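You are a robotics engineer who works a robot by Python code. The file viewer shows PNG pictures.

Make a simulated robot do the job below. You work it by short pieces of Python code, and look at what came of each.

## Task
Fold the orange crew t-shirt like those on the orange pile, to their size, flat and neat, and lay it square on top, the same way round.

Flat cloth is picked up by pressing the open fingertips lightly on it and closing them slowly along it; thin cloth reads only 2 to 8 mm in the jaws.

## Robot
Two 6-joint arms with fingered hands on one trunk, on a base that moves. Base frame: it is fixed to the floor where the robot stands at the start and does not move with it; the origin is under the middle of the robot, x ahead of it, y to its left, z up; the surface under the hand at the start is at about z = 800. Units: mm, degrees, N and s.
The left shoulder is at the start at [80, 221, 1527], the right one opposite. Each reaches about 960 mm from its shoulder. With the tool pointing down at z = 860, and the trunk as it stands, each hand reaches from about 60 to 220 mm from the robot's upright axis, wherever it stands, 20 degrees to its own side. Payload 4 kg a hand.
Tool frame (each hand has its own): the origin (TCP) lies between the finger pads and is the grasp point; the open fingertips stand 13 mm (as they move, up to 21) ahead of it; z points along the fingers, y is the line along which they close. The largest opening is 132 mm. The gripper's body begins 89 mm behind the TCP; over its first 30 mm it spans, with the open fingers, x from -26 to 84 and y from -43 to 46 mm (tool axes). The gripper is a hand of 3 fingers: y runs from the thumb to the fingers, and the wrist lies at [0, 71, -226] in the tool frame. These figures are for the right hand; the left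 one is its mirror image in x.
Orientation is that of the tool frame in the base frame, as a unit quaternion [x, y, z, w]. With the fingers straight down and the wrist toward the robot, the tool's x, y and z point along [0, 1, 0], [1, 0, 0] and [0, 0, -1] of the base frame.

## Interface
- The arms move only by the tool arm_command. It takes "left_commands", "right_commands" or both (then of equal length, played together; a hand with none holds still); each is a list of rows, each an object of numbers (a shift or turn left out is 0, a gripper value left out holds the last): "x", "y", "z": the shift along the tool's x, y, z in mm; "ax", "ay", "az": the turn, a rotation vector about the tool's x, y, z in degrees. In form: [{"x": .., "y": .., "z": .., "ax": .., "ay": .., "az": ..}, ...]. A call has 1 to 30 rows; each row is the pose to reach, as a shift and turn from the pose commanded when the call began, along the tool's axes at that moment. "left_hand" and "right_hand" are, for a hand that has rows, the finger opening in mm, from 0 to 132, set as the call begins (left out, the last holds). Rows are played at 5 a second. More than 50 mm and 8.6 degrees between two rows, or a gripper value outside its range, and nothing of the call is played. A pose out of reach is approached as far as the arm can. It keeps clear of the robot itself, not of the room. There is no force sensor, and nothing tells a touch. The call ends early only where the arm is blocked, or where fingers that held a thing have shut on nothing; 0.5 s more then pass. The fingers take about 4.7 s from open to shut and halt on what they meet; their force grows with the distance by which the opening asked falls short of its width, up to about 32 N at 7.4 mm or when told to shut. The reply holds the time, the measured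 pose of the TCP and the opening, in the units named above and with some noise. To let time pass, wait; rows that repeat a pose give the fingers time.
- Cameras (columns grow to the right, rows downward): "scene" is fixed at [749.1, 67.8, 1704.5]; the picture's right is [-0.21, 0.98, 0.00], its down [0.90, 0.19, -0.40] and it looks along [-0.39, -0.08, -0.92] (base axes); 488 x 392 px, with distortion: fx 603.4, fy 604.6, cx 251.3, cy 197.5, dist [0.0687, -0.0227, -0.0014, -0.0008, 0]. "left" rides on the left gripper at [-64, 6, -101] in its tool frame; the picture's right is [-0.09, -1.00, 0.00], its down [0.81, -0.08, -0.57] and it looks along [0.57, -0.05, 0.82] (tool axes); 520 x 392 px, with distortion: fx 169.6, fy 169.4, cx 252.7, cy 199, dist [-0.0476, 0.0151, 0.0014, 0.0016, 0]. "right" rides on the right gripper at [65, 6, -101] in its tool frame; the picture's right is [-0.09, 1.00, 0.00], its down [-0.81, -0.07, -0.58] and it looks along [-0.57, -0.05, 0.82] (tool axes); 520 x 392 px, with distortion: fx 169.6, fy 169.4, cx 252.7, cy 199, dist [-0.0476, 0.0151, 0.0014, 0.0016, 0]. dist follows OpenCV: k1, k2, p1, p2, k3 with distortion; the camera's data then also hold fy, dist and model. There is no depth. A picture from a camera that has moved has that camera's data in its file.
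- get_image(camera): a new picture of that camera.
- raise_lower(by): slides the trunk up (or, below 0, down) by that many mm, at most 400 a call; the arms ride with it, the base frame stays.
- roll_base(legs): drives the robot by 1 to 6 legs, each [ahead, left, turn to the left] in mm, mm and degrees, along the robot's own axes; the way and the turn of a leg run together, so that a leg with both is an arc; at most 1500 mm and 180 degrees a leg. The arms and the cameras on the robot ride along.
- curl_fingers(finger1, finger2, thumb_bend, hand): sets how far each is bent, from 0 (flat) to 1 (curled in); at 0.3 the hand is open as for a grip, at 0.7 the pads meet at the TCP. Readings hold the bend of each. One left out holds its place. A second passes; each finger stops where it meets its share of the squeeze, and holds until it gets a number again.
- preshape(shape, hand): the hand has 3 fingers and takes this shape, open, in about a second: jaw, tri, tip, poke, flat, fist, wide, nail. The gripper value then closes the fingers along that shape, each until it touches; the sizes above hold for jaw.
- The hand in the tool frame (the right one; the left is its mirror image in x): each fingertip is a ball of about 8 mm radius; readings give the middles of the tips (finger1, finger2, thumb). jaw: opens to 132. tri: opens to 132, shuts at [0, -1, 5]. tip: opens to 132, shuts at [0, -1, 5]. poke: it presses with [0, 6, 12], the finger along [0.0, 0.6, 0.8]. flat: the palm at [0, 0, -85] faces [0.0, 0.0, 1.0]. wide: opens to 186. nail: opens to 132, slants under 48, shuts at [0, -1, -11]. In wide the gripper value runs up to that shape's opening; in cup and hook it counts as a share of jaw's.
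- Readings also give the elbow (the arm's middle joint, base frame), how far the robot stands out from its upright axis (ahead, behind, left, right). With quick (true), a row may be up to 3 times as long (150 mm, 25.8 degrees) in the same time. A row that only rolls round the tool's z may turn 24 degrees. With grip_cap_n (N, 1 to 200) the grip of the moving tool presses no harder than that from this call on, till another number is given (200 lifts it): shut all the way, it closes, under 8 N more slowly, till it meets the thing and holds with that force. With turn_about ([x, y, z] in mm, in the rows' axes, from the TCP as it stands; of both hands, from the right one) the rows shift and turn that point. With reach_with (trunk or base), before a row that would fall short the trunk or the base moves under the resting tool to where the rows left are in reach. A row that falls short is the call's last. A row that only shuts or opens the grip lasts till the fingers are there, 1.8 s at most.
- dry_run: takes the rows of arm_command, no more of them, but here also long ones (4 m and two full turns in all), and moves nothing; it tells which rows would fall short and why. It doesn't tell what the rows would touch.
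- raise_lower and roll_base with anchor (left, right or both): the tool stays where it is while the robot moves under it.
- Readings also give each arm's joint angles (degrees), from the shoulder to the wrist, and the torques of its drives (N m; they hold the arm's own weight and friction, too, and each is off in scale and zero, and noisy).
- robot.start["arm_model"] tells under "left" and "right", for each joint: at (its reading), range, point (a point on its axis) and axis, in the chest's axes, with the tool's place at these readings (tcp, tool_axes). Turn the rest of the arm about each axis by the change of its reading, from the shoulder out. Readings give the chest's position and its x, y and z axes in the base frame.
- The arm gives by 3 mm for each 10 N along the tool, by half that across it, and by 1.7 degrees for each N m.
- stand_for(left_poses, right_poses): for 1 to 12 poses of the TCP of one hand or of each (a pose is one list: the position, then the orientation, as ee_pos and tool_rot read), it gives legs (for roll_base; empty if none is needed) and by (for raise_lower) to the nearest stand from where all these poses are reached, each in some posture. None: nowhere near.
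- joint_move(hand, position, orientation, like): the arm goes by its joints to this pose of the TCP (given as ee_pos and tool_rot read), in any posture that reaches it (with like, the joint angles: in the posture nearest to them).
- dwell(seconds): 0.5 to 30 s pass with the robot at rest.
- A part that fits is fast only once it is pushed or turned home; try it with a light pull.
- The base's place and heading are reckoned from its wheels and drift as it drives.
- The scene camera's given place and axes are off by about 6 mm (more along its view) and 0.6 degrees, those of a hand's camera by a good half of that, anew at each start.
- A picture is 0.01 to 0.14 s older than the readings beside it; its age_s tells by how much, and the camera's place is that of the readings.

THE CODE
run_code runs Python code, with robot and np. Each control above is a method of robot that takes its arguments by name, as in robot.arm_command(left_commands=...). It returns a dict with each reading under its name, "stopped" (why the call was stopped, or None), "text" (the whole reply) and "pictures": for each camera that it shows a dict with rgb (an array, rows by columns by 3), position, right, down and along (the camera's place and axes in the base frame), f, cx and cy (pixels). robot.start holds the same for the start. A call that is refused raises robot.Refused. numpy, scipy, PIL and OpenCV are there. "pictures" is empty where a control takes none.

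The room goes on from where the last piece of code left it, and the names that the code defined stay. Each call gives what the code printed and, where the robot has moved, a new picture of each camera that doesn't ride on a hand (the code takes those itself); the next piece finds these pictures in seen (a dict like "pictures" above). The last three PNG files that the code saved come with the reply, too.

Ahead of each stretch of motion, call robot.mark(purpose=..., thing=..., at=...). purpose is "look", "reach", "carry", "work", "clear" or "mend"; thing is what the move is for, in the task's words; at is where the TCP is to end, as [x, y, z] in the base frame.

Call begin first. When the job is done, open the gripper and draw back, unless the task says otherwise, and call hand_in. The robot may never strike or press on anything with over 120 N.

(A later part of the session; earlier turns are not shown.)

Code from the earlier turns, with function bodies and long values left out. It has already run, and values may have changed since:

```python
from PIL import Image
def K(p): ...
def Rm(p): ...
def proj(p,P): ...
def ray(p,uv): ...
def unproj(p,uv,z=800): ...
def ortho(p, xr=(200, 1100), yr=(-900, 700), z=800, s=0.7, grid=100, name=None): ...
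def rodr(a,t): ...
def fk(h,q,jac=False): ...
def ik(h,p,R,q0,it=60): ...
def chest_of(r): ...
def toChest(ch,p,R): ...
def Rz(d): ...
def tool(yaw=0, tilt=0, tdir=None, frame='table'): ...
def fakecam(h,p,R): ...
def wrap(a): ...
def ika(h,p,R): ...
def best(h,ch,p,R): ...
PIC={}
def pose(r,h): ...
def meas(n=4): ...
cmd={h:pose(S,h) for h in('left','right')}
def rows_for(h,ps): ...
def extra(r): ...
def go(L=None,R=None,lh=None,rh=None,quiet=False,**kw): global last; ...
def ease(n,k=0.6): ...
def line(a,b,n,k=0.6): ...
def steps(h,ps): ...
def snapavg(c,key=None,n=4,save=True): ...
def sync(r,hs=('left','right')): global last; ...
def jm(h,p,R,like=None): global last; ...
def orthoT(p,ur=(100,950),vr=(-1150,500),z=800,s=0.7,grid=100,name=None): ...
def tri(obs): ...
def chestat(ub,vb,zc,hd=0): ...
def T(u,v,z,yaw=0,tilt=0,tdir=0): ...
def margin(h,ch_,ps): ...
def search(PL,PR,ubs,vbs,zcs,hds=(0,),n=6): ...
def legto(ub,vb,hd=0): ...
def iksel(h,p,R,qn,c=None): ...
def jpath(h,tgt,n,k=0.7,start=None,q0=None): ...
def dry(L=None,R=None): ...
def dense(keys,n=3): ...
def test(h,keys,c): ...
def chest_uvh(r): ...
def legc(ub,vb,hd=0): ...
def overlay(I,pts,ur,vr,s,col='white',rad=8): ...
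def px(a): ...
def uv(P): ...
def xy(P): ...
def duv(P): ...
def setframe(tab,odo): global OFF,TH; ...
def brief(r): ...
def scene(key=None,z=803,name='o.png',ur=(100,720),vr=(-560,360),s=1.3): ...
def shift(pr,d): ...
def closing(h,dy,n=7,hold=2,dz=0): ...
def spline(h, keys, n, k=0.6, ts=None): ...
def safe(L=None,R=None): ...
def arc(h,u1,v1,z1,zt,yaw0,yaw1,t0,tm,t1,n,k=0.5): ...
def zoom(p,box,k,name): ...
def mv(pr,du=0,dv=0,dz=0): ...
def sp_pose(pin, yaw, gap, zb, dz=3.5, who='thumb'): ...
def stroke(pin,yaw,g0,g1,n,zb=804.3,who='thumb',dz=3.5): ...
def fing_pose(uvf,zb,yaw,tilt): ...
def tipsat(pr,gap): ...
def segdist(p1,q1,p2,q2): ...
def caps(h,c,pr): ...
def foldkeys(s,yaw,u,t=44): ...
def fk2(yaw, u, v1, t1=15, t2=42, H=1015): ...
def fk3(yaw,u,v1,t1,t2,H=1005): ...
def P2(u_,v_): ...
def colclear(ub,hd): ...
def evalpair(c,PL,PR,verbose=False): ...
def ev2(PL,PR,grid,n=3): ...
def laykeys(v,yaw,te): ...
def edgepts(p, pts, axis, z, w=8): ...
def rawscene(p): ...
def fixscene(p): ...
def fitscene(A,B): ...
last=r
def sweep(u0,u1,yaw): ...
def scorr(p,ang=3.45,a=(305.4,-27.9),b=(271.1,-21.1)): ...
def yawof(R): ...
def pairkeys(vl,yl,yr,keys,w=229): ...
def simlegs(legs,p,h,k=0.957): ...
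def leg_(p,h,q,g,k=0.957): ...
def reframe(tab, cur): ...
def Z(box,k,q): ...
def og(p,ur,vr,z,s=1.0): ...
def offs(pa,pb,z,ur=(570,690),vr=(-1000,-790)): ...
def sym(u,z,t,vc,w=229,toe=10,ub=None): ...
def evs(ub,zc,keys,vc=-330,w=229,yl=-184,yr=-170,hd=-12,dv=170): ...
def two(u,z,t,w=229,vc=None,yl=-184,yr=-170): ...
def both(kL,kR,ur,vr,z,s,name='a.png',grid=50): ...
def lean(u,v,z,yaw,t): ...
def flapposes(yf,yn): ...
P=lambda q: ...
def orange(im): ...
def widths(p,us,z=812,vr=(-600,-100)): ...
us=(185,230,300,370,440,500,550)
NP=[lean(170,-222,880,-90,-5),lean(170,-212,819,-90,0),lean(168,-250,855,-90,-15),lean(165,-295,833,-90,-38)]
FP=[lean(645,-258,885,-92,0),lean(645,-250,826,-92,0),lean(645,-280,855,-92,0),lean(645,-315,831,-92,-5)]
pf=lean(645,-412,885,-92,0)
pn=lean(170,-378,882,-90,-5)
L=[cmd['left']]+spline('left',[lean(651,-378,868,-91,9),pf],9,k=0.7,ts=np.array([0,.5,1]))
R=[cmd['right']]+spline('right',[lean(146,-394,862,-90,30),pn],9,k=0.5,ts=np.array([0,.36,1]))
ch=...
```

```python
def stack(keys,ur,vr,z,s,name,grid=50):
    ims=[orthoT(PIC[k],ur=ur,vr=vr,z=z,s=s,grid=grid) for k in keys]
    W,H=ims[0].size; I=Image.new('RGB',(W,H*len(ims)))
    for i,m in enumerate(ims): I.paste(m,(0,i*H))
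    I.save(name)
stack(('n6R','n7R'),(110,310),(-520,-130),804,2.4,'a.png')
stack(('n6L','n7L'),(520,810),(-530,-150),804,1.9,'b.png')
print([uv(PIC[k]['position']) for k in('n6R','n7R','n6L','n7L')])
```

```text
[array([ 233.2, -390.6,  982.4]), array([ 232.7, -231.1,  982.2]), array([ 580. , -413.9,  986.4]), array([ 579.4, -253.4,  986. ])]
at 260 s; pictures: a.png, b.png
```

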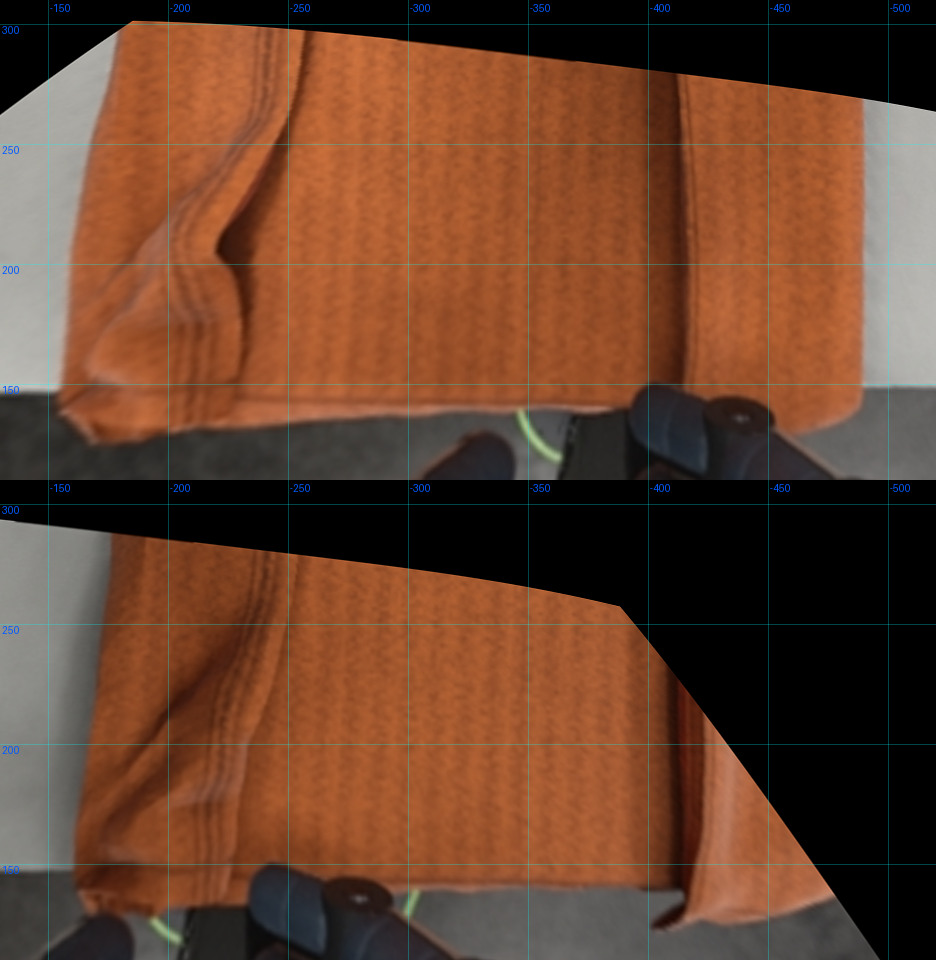

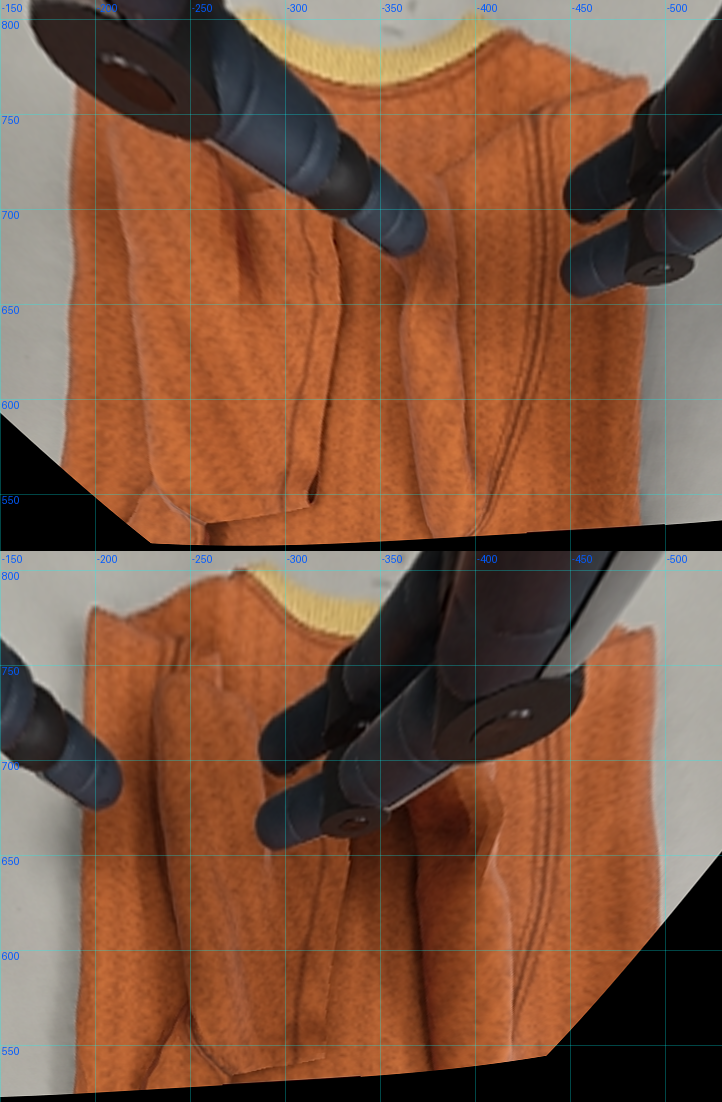

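```python
gf=lean(662,-262,823,-92,0); gn=lean(158,-218,819,-90,0)
L=line(cmd['left'],gf,5,0.8); R=line(cmd['right'],gn,5,0.8)
if safe(L,R):
    robot.mark(purpose='mend',thing='orange t-shirt, left flap at sleeve and hem',at=list(map(float,gn[0])))
    r=go(L,R,lh=56)
    pl=snapavg('left','n8L'); pr_=snapavg('right','n8R')
```

```text
dry True [(18.2, 0.1), (17.9, 1.4)] 
t 261.4 stopped None chest [ -58.2 -317.3 1384.9] -22.293789759853308
  left uvz [ 662.  -263.5  823. ] err [-0.  -1.5  0. ] 0.2deg gap 55.1 tips [[-12.9, 35.1, 6.3], [11.9, 34.7, 5.0], [0.1, -37.5, 3.7]] q [3.5, 36.2, 0.0, 51.0, -38.4, -98.4, -75.0] tq [-0.67, 18.16, 0.08, 7.65, -0.44, -0.1, 0.08]
  right uvz [ 158.1 -219.3  819.3] err [ 0.1 -1.3  0.3] 0.2deg gap 29.3 tips [[11.3, 23.3, 4.1], [-12.7, 21.2, 5.0], [0.5, -23.0, 4.6]] q [-71.4, -5.2, 0.0, 107.8, 26.1, -71.8, 137.7] tq [0.56, 7.12, -1.7, 7.73, -0.07, 0.0, 0.05]
["left joints allow a turn about the tool's z of: [90.0, -50.0]", "right joints allow a turn about the tool's z of: [20.0, -70.0]"]
at 262 s; pictures: scene, left.png, right.png
```

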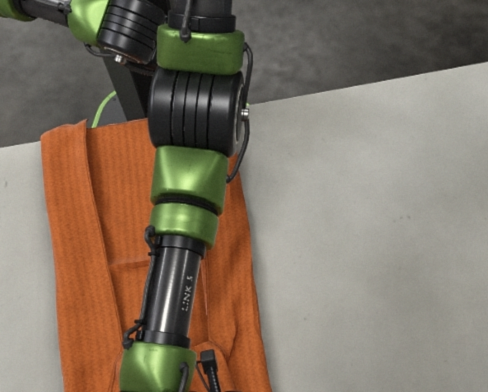

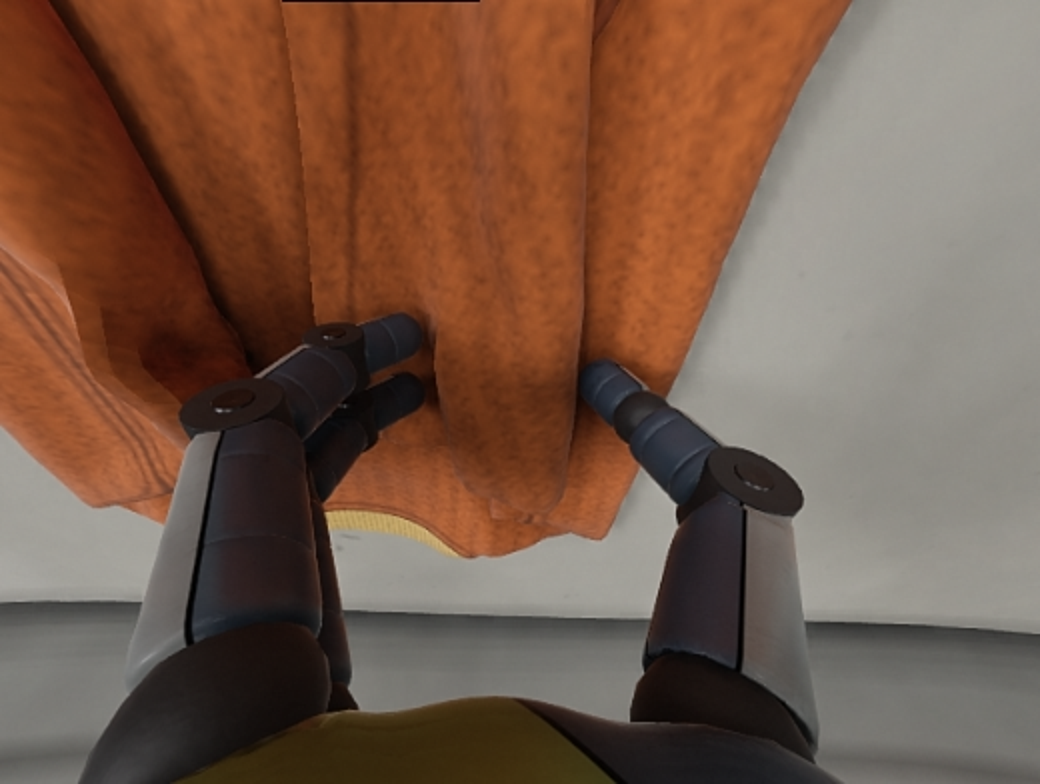

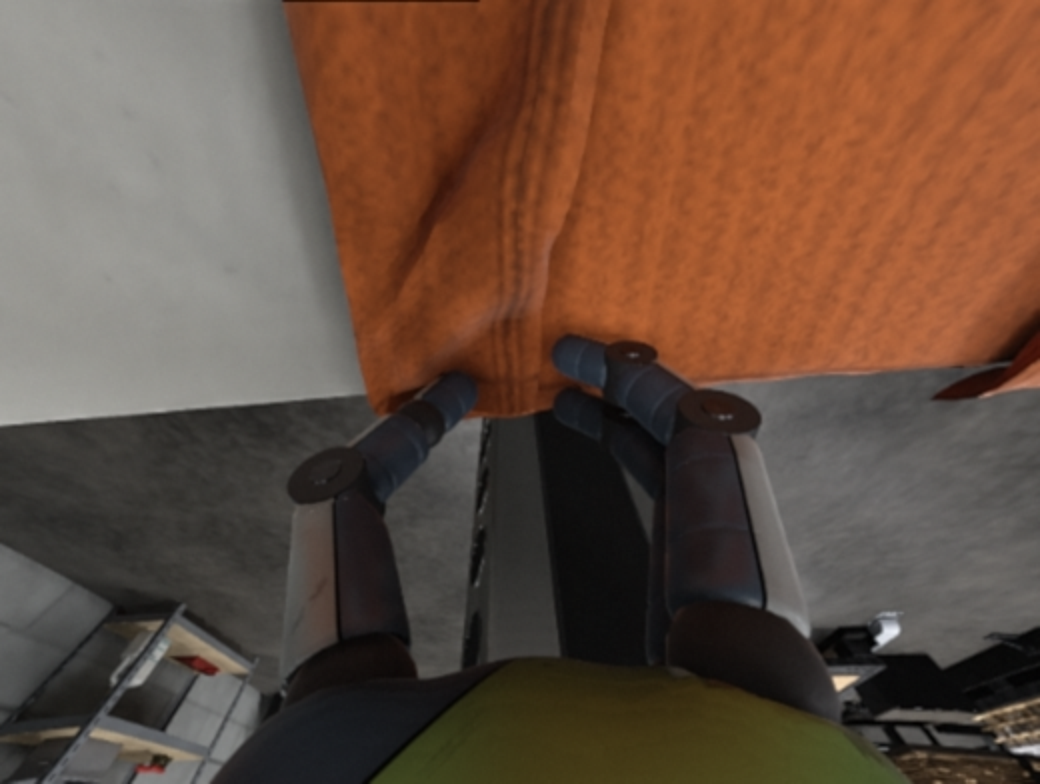

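```python
L=closing('left',14,9,2); R=closing('right',-9,5,6,dz=1)
r=go(L,R,lh=0,rh=0,grip_cap_n=12)
pl=snapavg('left','n9L'); pr_=snapavg('right','n9R')
```

```text
t 264.3 stopped None chest [ -58.3 -317.4 1384.9] -22.299509420250825
  left uvz [ 661.  -277.6  822.7] err [-0.5 -1.6 -0.3] 0.3deg gap 0.0 tips [[-12.1, 4.8, 6.8], [11.5, 6.6, 5.8], [0.3, -12.8, 4.8]] q [2.2, 37.2, 0.0, 49.2, -38.1, -98.6, -73.4] tq [-0.38, 18.84, 0.16, 7.2, -0.5, -0.11, 0.13]
  right uvz [ 157.9 -210.2  818.9] err [-0.1 -1.2  0.9] 0.2deg gap 0.0 tips [[11.8, 4.5, 6.0], [-11.5, 5.6, 5.4], [0.2, -9.3, 4.1]] q [-72.4, -4.2, 0.0, 106.7, 25.7, -71.3, 138.5] tq [0.14, 7.21, -1.84, 7.38, -0.24, -0.16, 0.08]
["left joints allow a turn about the tool's z of: [90.0, -40.0]", "right joints allow a turn about the tool's z of: [20.0, -70.0]"]
at 265 s; pictures: scene, left.png, right.png
```

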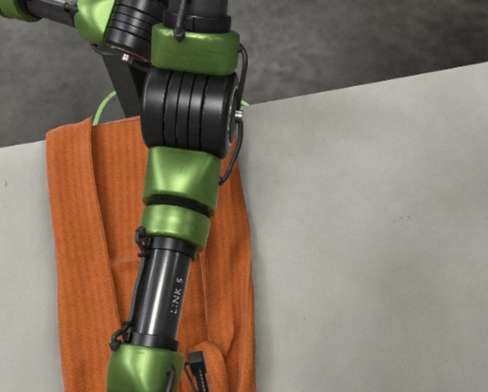

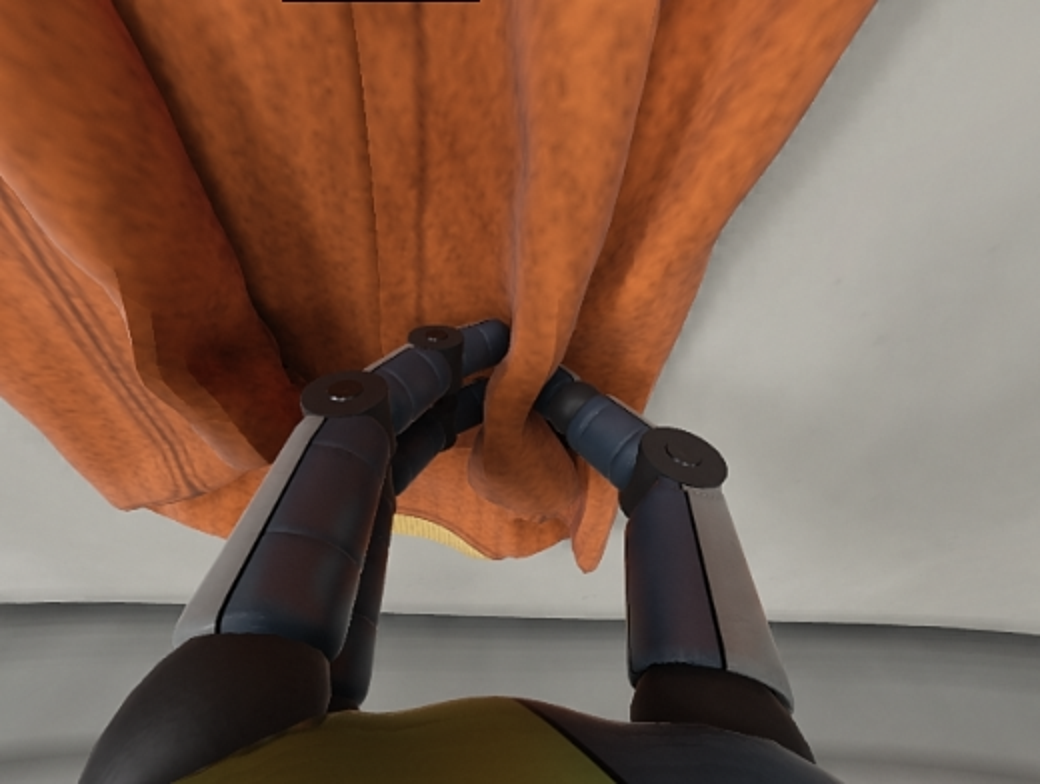

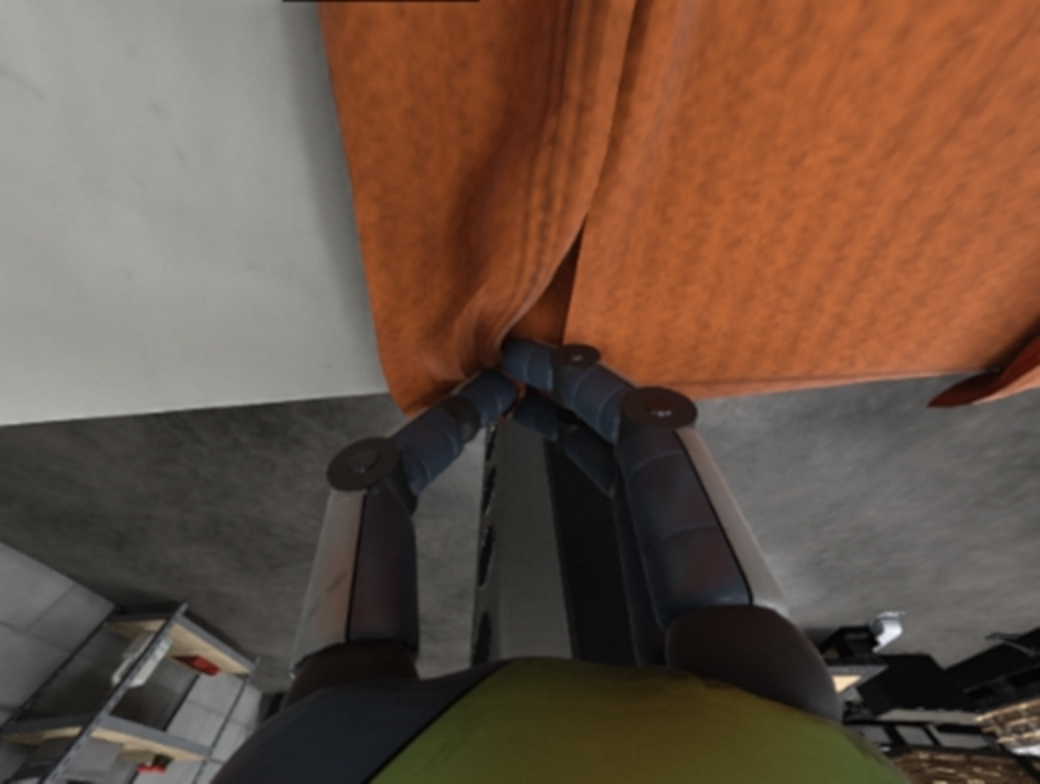

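```python
zoom(PIC['n9R'],(180,90,340,230),6,'a.png')
stack(('n7L','n9L'),(540,810),(-530,-150),812,1.9,'b.png')
pS=snapavg('scene','n9S',save=False); print(widths(pS,us))
```

```text
[(185, -319, -476, 157), (230, -316, -479, 163), (300, -175, -480, 305), (370, -180, -480, 300), (440, -189, -485, 296), (500, -200, -489, 289), (550, -211, -489, 278)]
at 265 s; pictures: a.png, b.png
```

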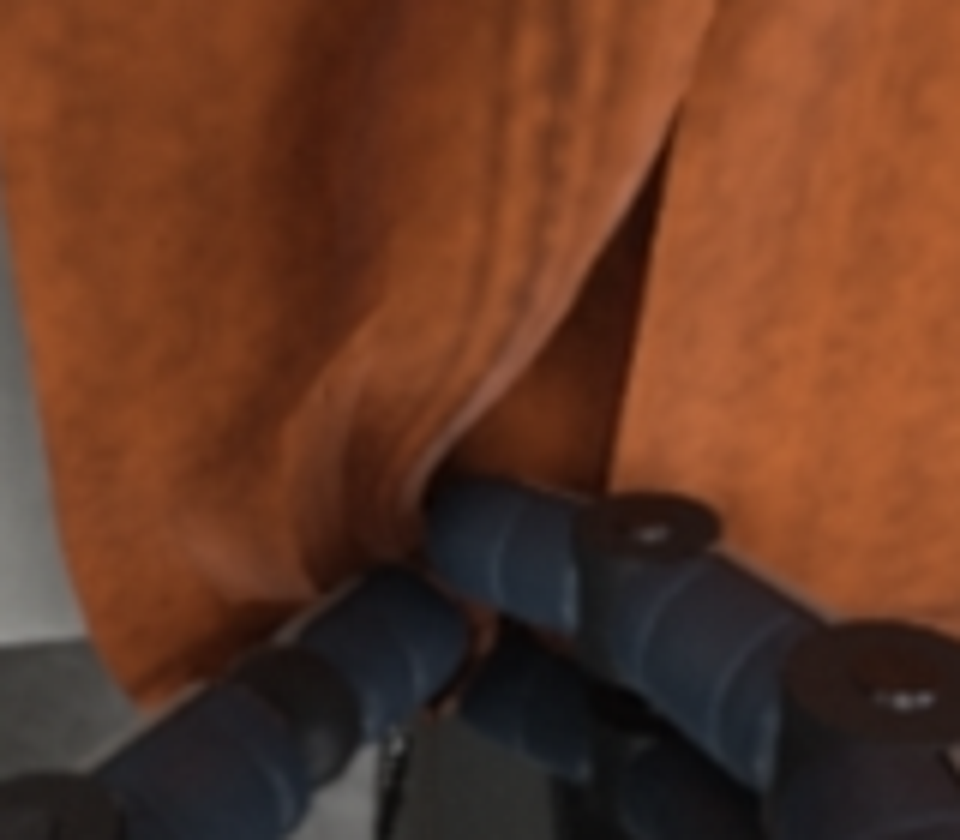

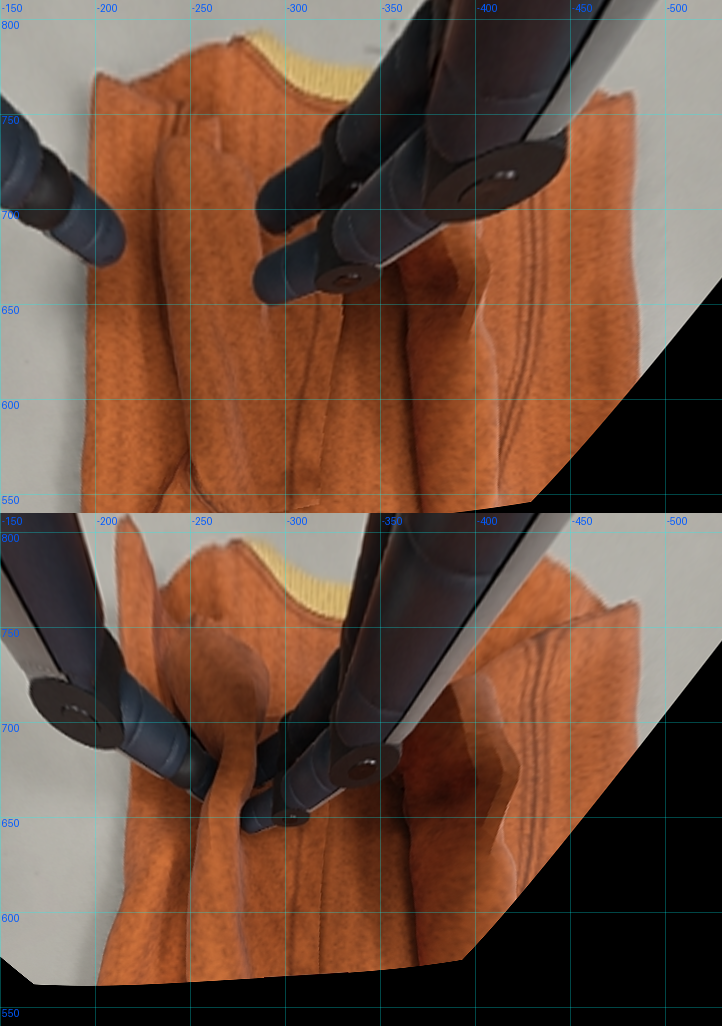

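```python
L=line(cmd['left'],lean(662,-279,842,-92,0),4,0.8); R=line(cmd['right'],lean(156,-222,850,-90,-6),4,0.8)
r=go(L,R)
pl=snapavg('left','o1L'); pr_=snapavg('right','o1R')
```

```text
t 266.0 stopped None chest [ -58.3 -317.4 1384.9] -22.293789759853308
  left uvz [ 661.6 -280.7  841.8] err [-0.4 -1.7 -0.2] 0.2deg gap 0.0 tips [[-12.1, 4.8, 6.8], [11.9, 5.8, 4.9], [0.0, -12.3, 4.8]] q [2.0, 36.9, 0.0, 53.0, -38.4, -101.5, -75.4] tq [-0.6, 19.51, 0.41, 7.36, -0.44, -0.14, 0.12]
  right uvz [ 155.8 -223.4  849.9] err [-0.2 -1.4 -0.1] 0.1deg gap 0.0 tips [[12.7, 3.5, 4.4], [-12.0, 4.9, 5.4], [0.2, -9.3, 4.1]] q [-68.5, -8.0, 0.0, 114.2, 31.5, -72.1, 135.6] tq [0.64, 6.48, -1.9, 8.37, 0.05, -0.12, 0.09]
["left joints allow a turn about the tool's z of: [90.0, -60.0]", "right joints allow a turn about the tool's z of: [30.0, -70.0]"]
at 269 s; pictures: scene, left.png, right.png
```

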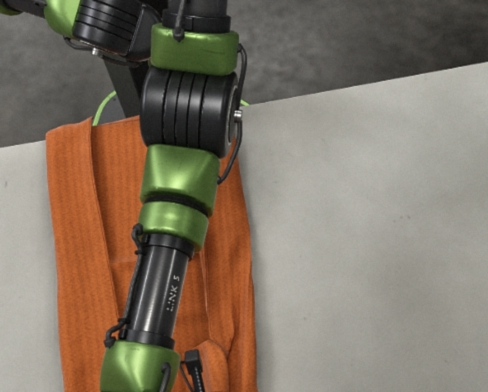

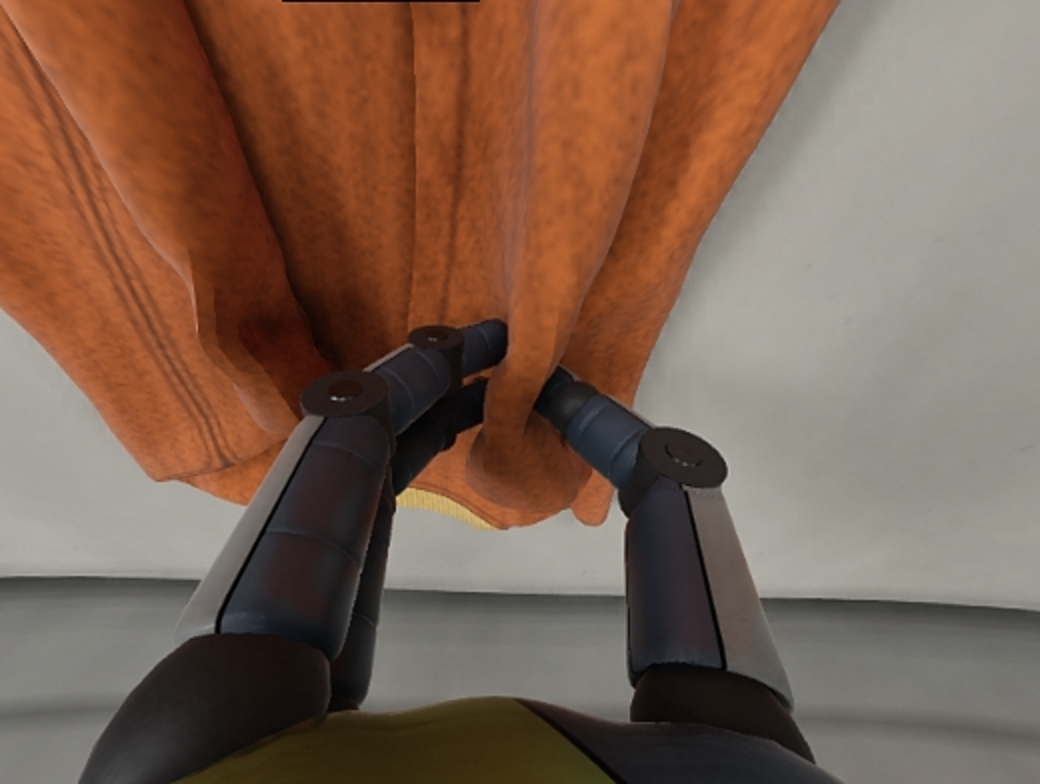

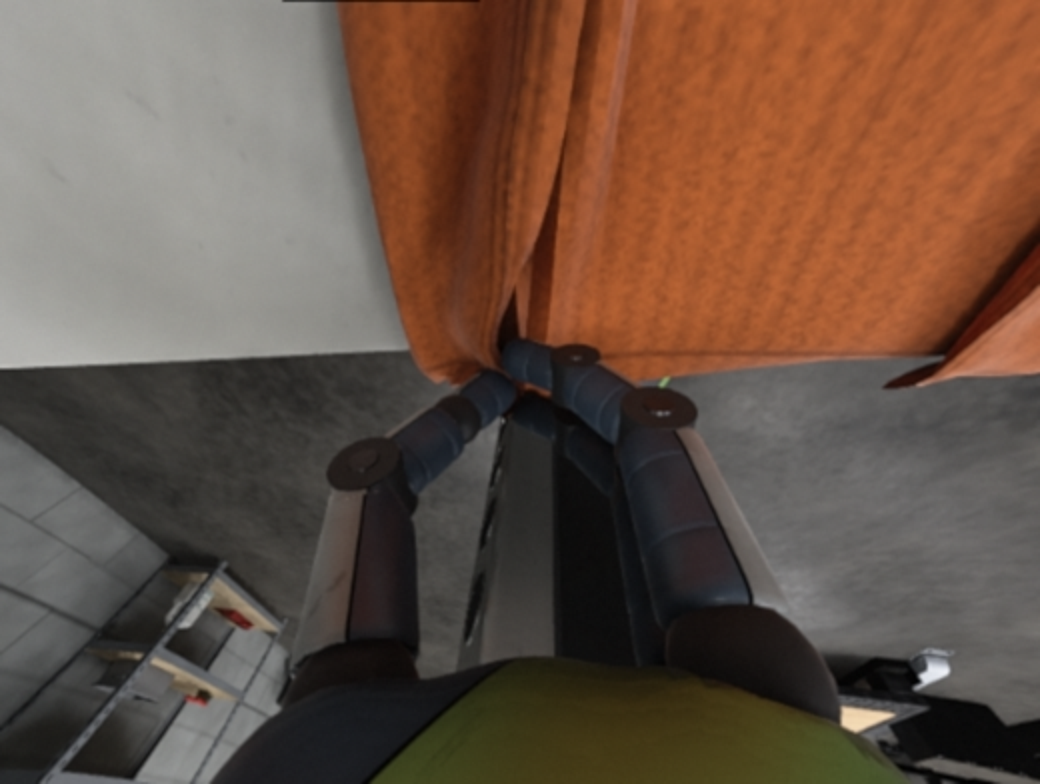

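```python
zoom(PIC['o1R'],(180,90,340,230),6,'a.png')
stack(('n7R','n9R','o1R'),(110,260),(-450,-130),806,2.2,'b.png')
stack(('n7L','o1L'),(540,810),(-530,-150),812,1.7,'c.png')
```

```text
at 269 s; pictures: a.png, b.png, c.png
```

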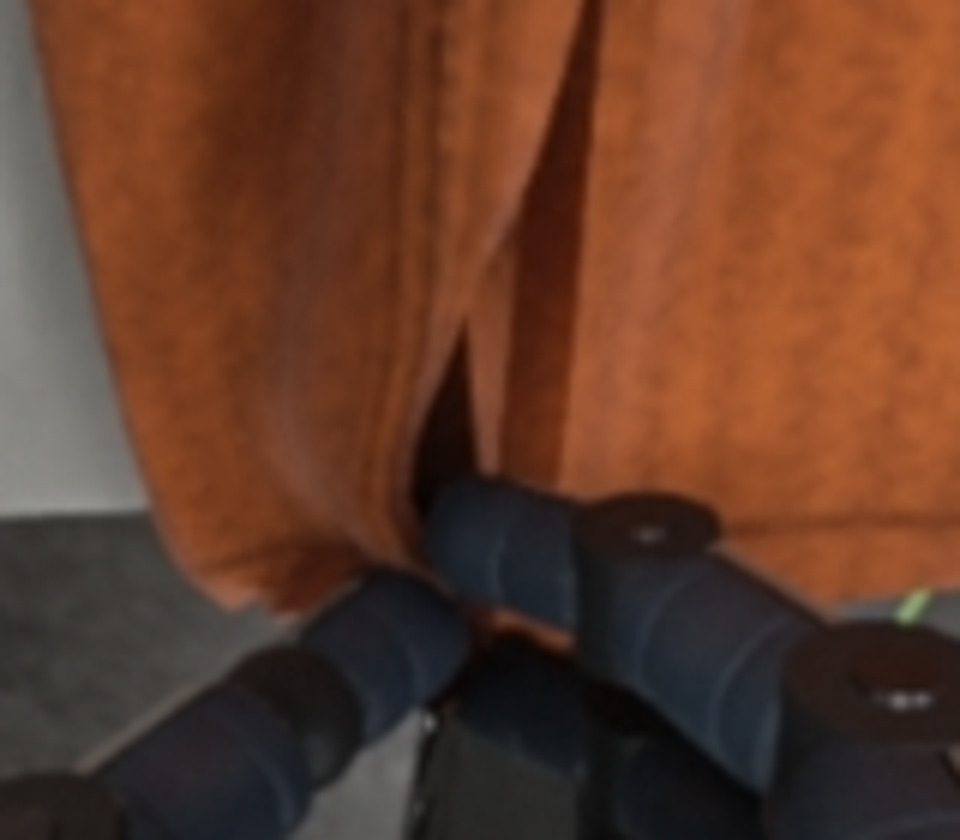

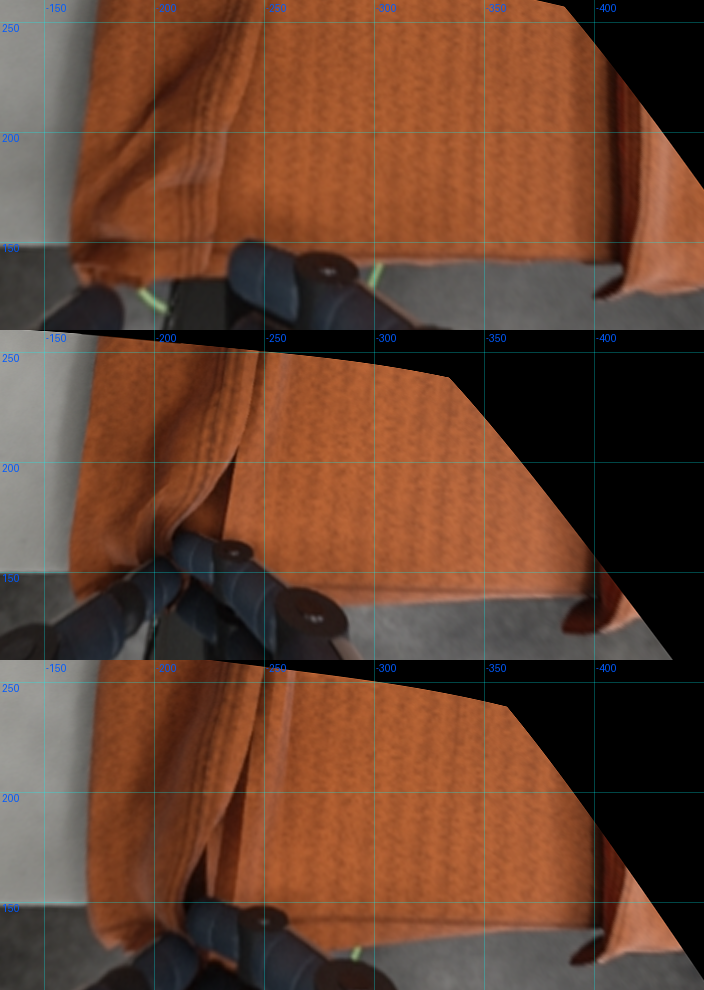

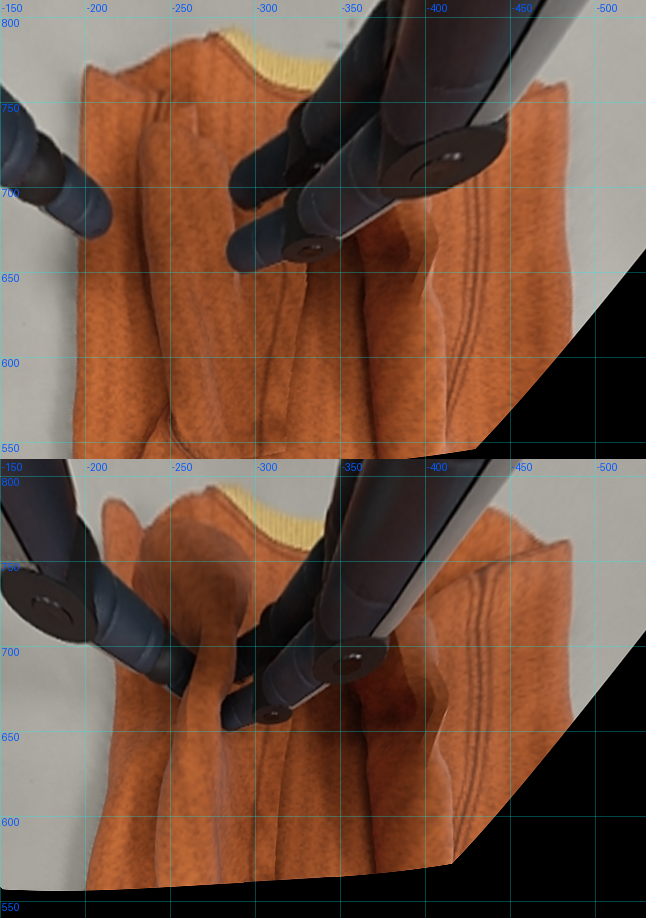

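```python
L=line(cmd['left'],lean(663,-285,843,-92,-2),5,0.8); R=spline('right',[lean(154,-240,868,-90,-12),lean(153,-265,868,-90,-20)],5,k=0.7)
r=go(L,R)
pl=snapavg('left','o2L',save=False); pr_=snapavg('right','o2R'); stack(('o1R','o2R'),(110,260),(-450,-130),806,2.6,'b.png')
```

```text
t 272.9 stopped None chest [ -58.4 -317.8 1384.9] -22.299509420250825
  left uvz [ 662.5 -286.3  842.7] err [-0.5 -1.3 -0.3] 0.2deg gap 0.0 tips [[-11.4, 3.9, 7.5], [11.9, 5.8, 4.9], [0.0, -12.3, 4.8]] q [0.8, 38.1, 0.0, 50.6, -40.0, -101.7, -74.0] tq [-0.22, 18.65, 0.24, 7.38, -0.52, -0.18, 0.1]
  right uvz [ 153.3 -266.5  868.5] err [ 0.3 -1.5  0.5] 0.1deg gap 0.0 tips [[12.0, 2.8, 5.0], [-12.0, 4.9, 5.4], [0.2, -9.3, 4.1]] q [-55.0, -17.7, 0.0, 120.9, 50.7, -70.0, 119.2] tq [0.09, 3.65, -1.95, 8.04, 0.19, -0.08, 0.08]
["left joints allow a turn about the tool's z of: [90.0, -50.0]", "right joints allow a turn about the tool's z of: [40.0, -70.0]"]
at 273 s; pictures: scene, right.png, b.png
```

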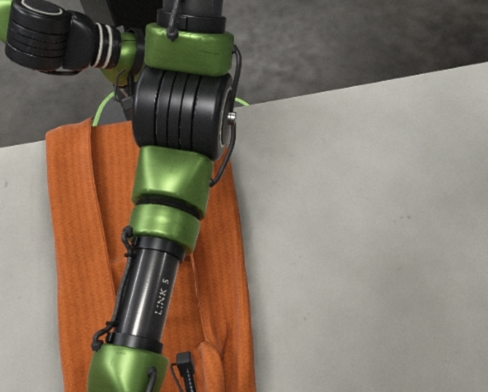

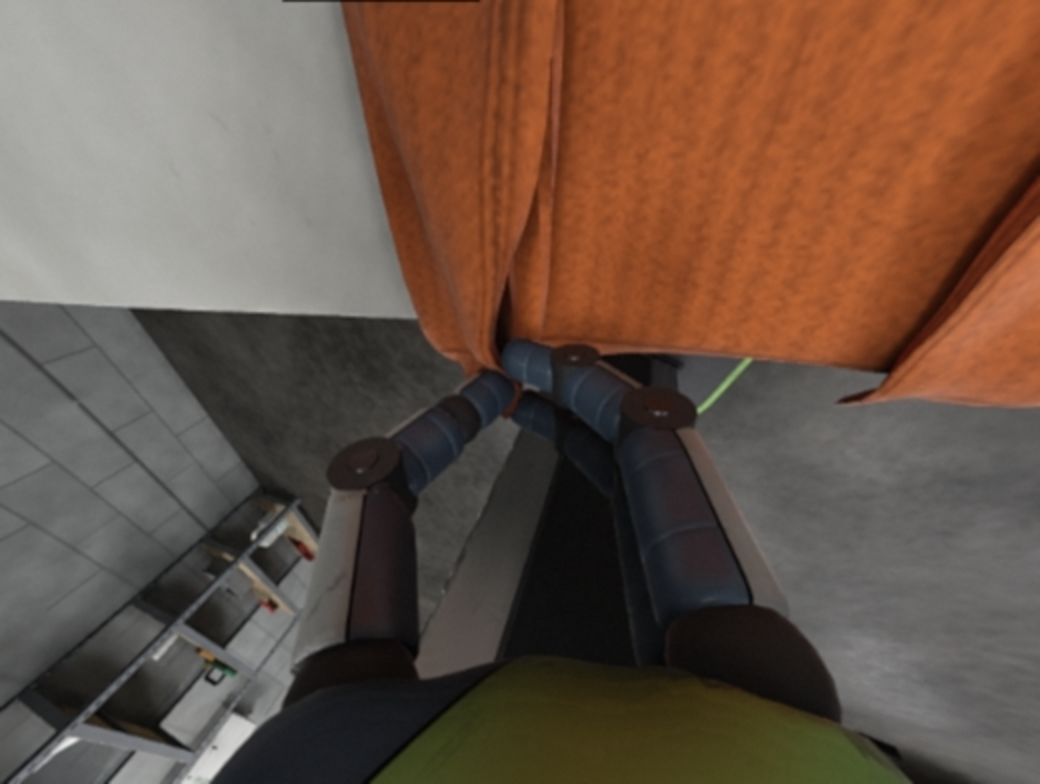

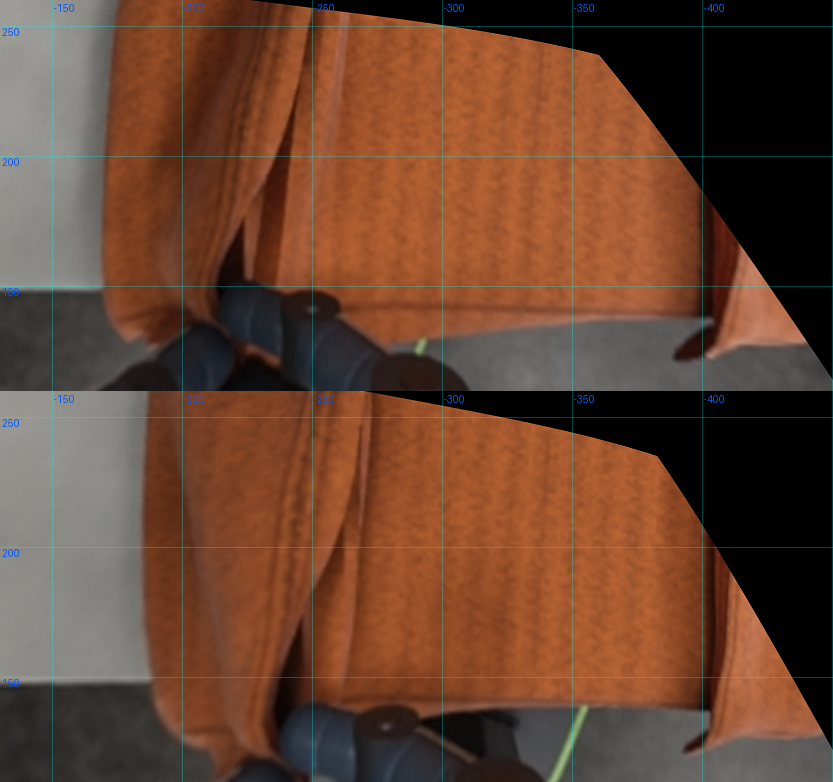

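```python
L=line(cmd['left'],lean(664,-292,828,-92,-5),6,0.8); R=spline('right',[lean(152,-292,858,-90,-30),lean(151,-308,836,-90,-38)],6,k=0.7)
print(evalpair(ch,L,R))
if safe(L,R):
    r=go(L,R)
    pl=snapavg('left','o3L'); pr_=snapavg('right','o3R'); pS=snapavg('scene','o3S',save=False); print(widths(pS,us))
    zoom(pS,(20,90,300,392),3,'a.png')
```

```text
(8.3, 137, 111, 177, 64)
dry True [(3.7, 0.7), (11.5, 4.1)] 
t 274.7 stopped None chest [ -58.7 -318.1 1384.9] -22.293789759853308
  left uvz [ 663.4 -293.6  828.4] err [-0.6 -1.6  0.4] 0.3deg gap 0.0 tips [[-12.8, 3.3, 6.3], [11.9, 5.8, 4.9], [0.0, -12.3, 4.8]] q [-0.9, 41.5, 0.0, 41.3, -42.2, -99.4, -69.6] tq [-0.63, 19.68, 0.34, 6.83, -0.51, -0.09, 0.12]
  right uvz [ 150.9 -309.8  836.7] err [-0.1 -1.8  0.7] 0.2deg gap 0.0 tips [[12.0, 2.8, 5.0], [-12.0, 4.9, 5.4], [0.2, -9.3, 4.1]] q [-34.6, -23.5, 0.0, 110.7, 78.3, -77.4, 89.5] tq [-0.03, 1.61, -1.75, 7.7, 0.5, -0.4, 0.05]
["left joints allow a turn about the tool's z of: [90.0, -20.0]", "right joints allow a turn about the tool's z of: [60.0, -70.0]"]
[(185, -359, -476, 117), (230, -354, -479, 125), (300, -200, -480, 280), (370, -203, -480, 277), (440, -209, -485, 276), (500, -217, -489, 272), (550, -223, -489, 266)]
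at 275 s; pictures: scene, left.png, right.png, a.png
```

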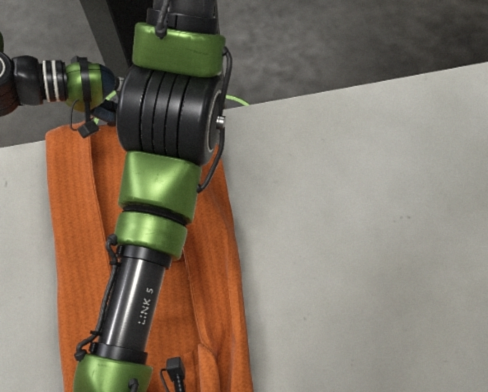

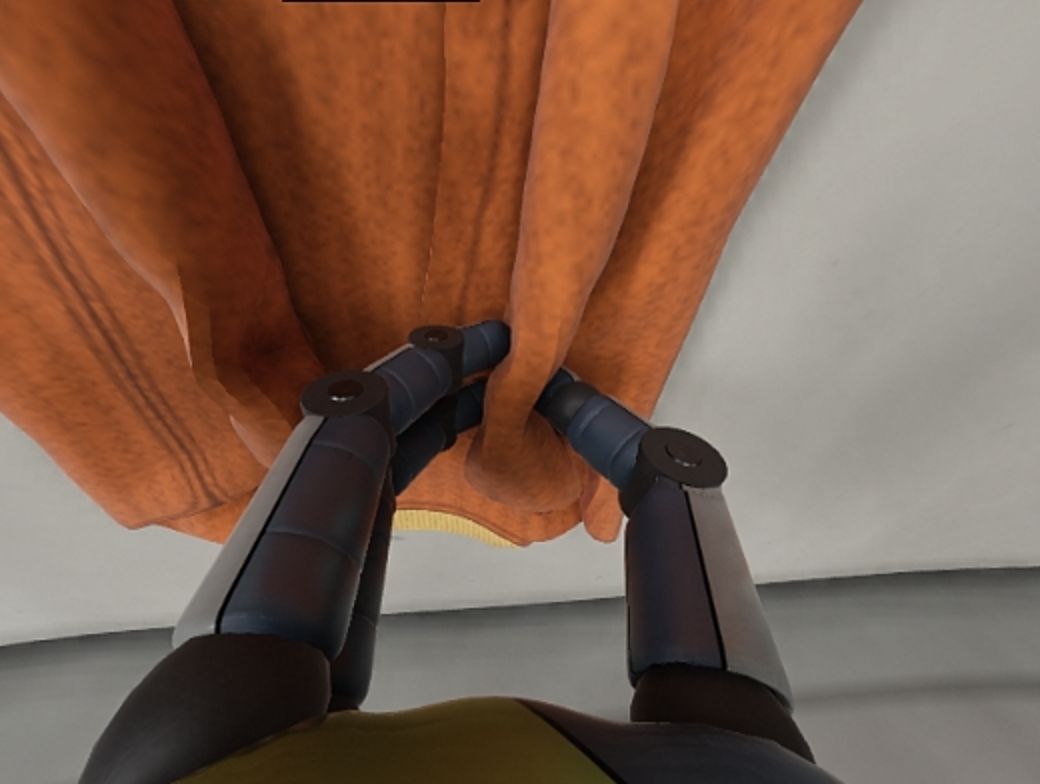

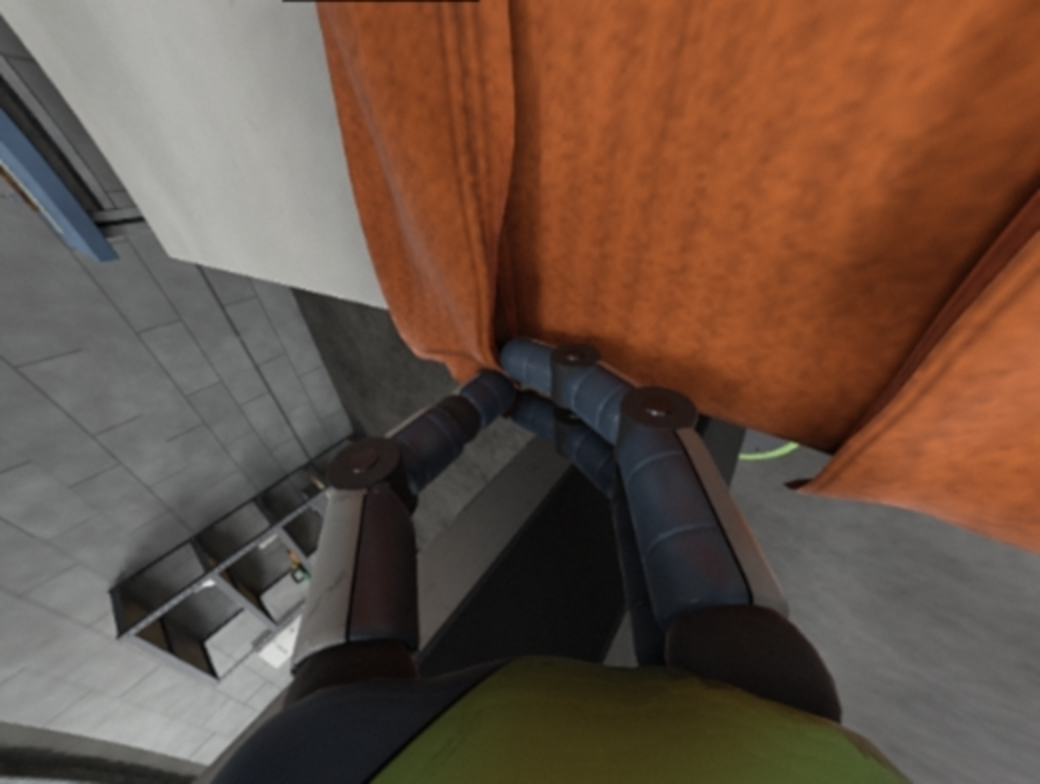

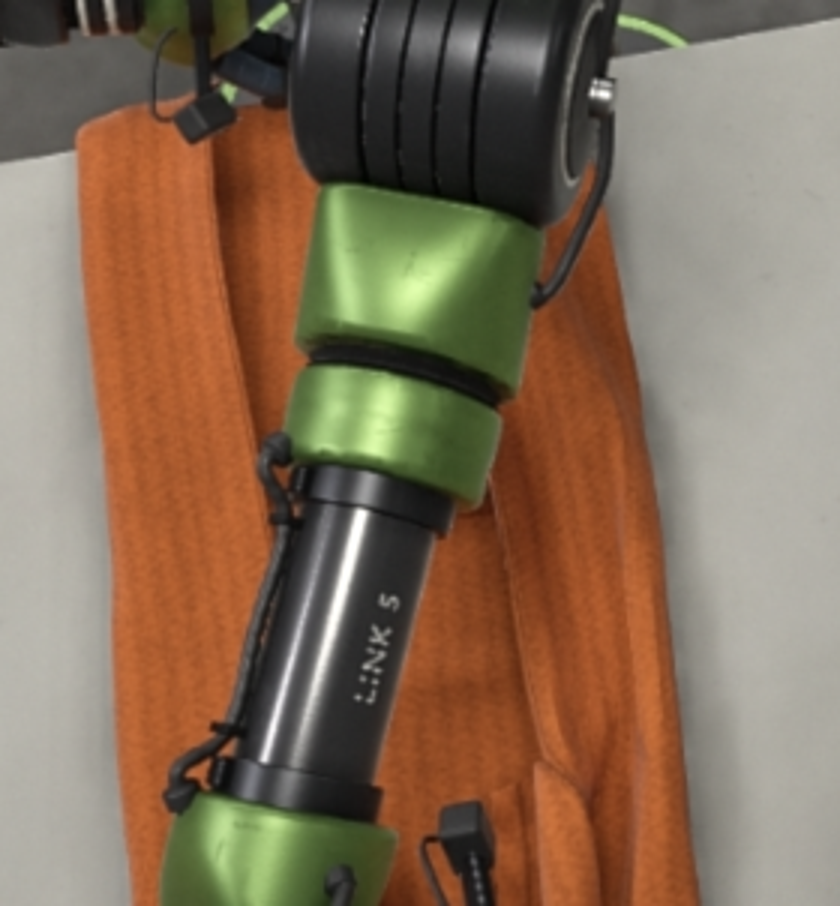

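```python
for z in(808,815,820): print(z,widths(PIC['o3R'],(150,170,200,230),z),widths(PIC['o3L'],(570,600,640,670),z))
print(uv(PIC['o3R']['position']),uv(PIC['o3L']['position']))
stack(('o3R',),(110,260),(-450,-130),812,2.6,'b.png')
stack(('o3L',),(540,810),(-530,-150),812,2,'c.png')
```

```text
808 [(150, -201, -430, 229), (170, -199, -420, 221), (200, -198, -405, 207), (230, -202, -379, 177)] [(570, -208, -354, 146), (600, -214, -424, 210), (640, -217, -455, 238), (670, -219, -477, 258)]
815 [(150, -215, -428, 213), (170, -212, -419, 207), (200, -210, -403, 193), (230, -214, -375, 161)] [(570, -213, -330, 117), (600, -219, -418, 199), (640, -222, -448, 226), (670, -224, -470, 246)]
820 [(150, -225, -427, 202), (170, -221, -418, 197), (200, -219, -402, 183), (230, -223, -373, 150)] [(570, -217, -313, 96), (600, -223, -413, 190), (640, -226, -443, 217), (670, -228, -465, 237)]
[ 214.6 -375.8  911.7] [ 598.8 -305.7  928.4]
at 275 s; pictures: b.png, c.png
```

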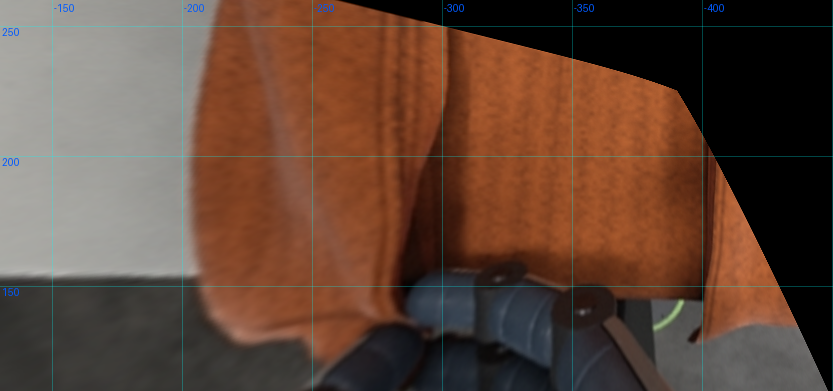

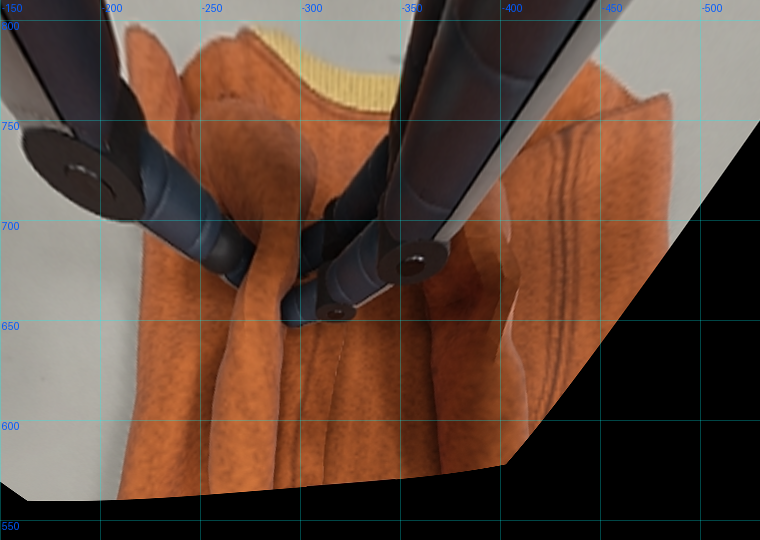

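```python
STH=(-250,-210,-12)
def rel2now(pr,stand,zc=None):
    c=chestat(stand[0],stand[1],ch[0][2] if zc is None else zc,stand[2]); p,R=toChest(c,*pr); return ch[0]+ch[1]@p,ch[1]@R
hl=T(175,-243,925,-180,15,0); hr=T(175,-440,925,-170,15,0)
pl_,pr2=rel2now(hl,STH),rel2now(hr,STH); print(uv(pl_[0]),uv(pr2[0]))
L=[cmd['left']]+spline('left',[lean(660,-296,875,-95,-3),lean(530,-310,915,-135,0),pl_],18,k=0.6,ts=np.array([0,.2,.58,1]))
R=[cmd['right']]+spline('right',[lean(151,-335,866,-92,-32),lean(215,-440,915,-128,-14),pr2],18,k=0.6,ts=np.array([0,.2,.58,1]))
print(evalpair(ch,L,R),[evalpair(ch,[a],[b])[:3] for a,b in zip(L[::2],R[::2])])
ok=safe(L,R)
```

```text
[ 351.2 -423.4  924.2] [ 316.  -617.3  924.5]
(5.5, 80, 75, 177, 64) [(8.3, 210, 111), (14.3, 193, 112), (11.3, 178, 110), (12.0, 157, 114), (13.0, 125, 108), (11.6, 134, 97), (11.0, 134, 85), (12.4, 103, 76), (11.6, 92, 76), (5.5, 80, 83)]
dry False [(32.7, 9.3), (30.3, 8.6)] every row is in reach
left fingertips at the last pose, as now bent (base frame): [[475.0, -236.0, 917.0], [479.0, -260.0, 917.0], [493.0, -244.0, 922.0]]
right fingertips at the last pose, as now bent (base frame): [[537.0, -449.0, 919.0], [526.0, -427.0, 918.0], [542.0, -433.0, 923.0]]
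at 275 s; pictures: scene
```

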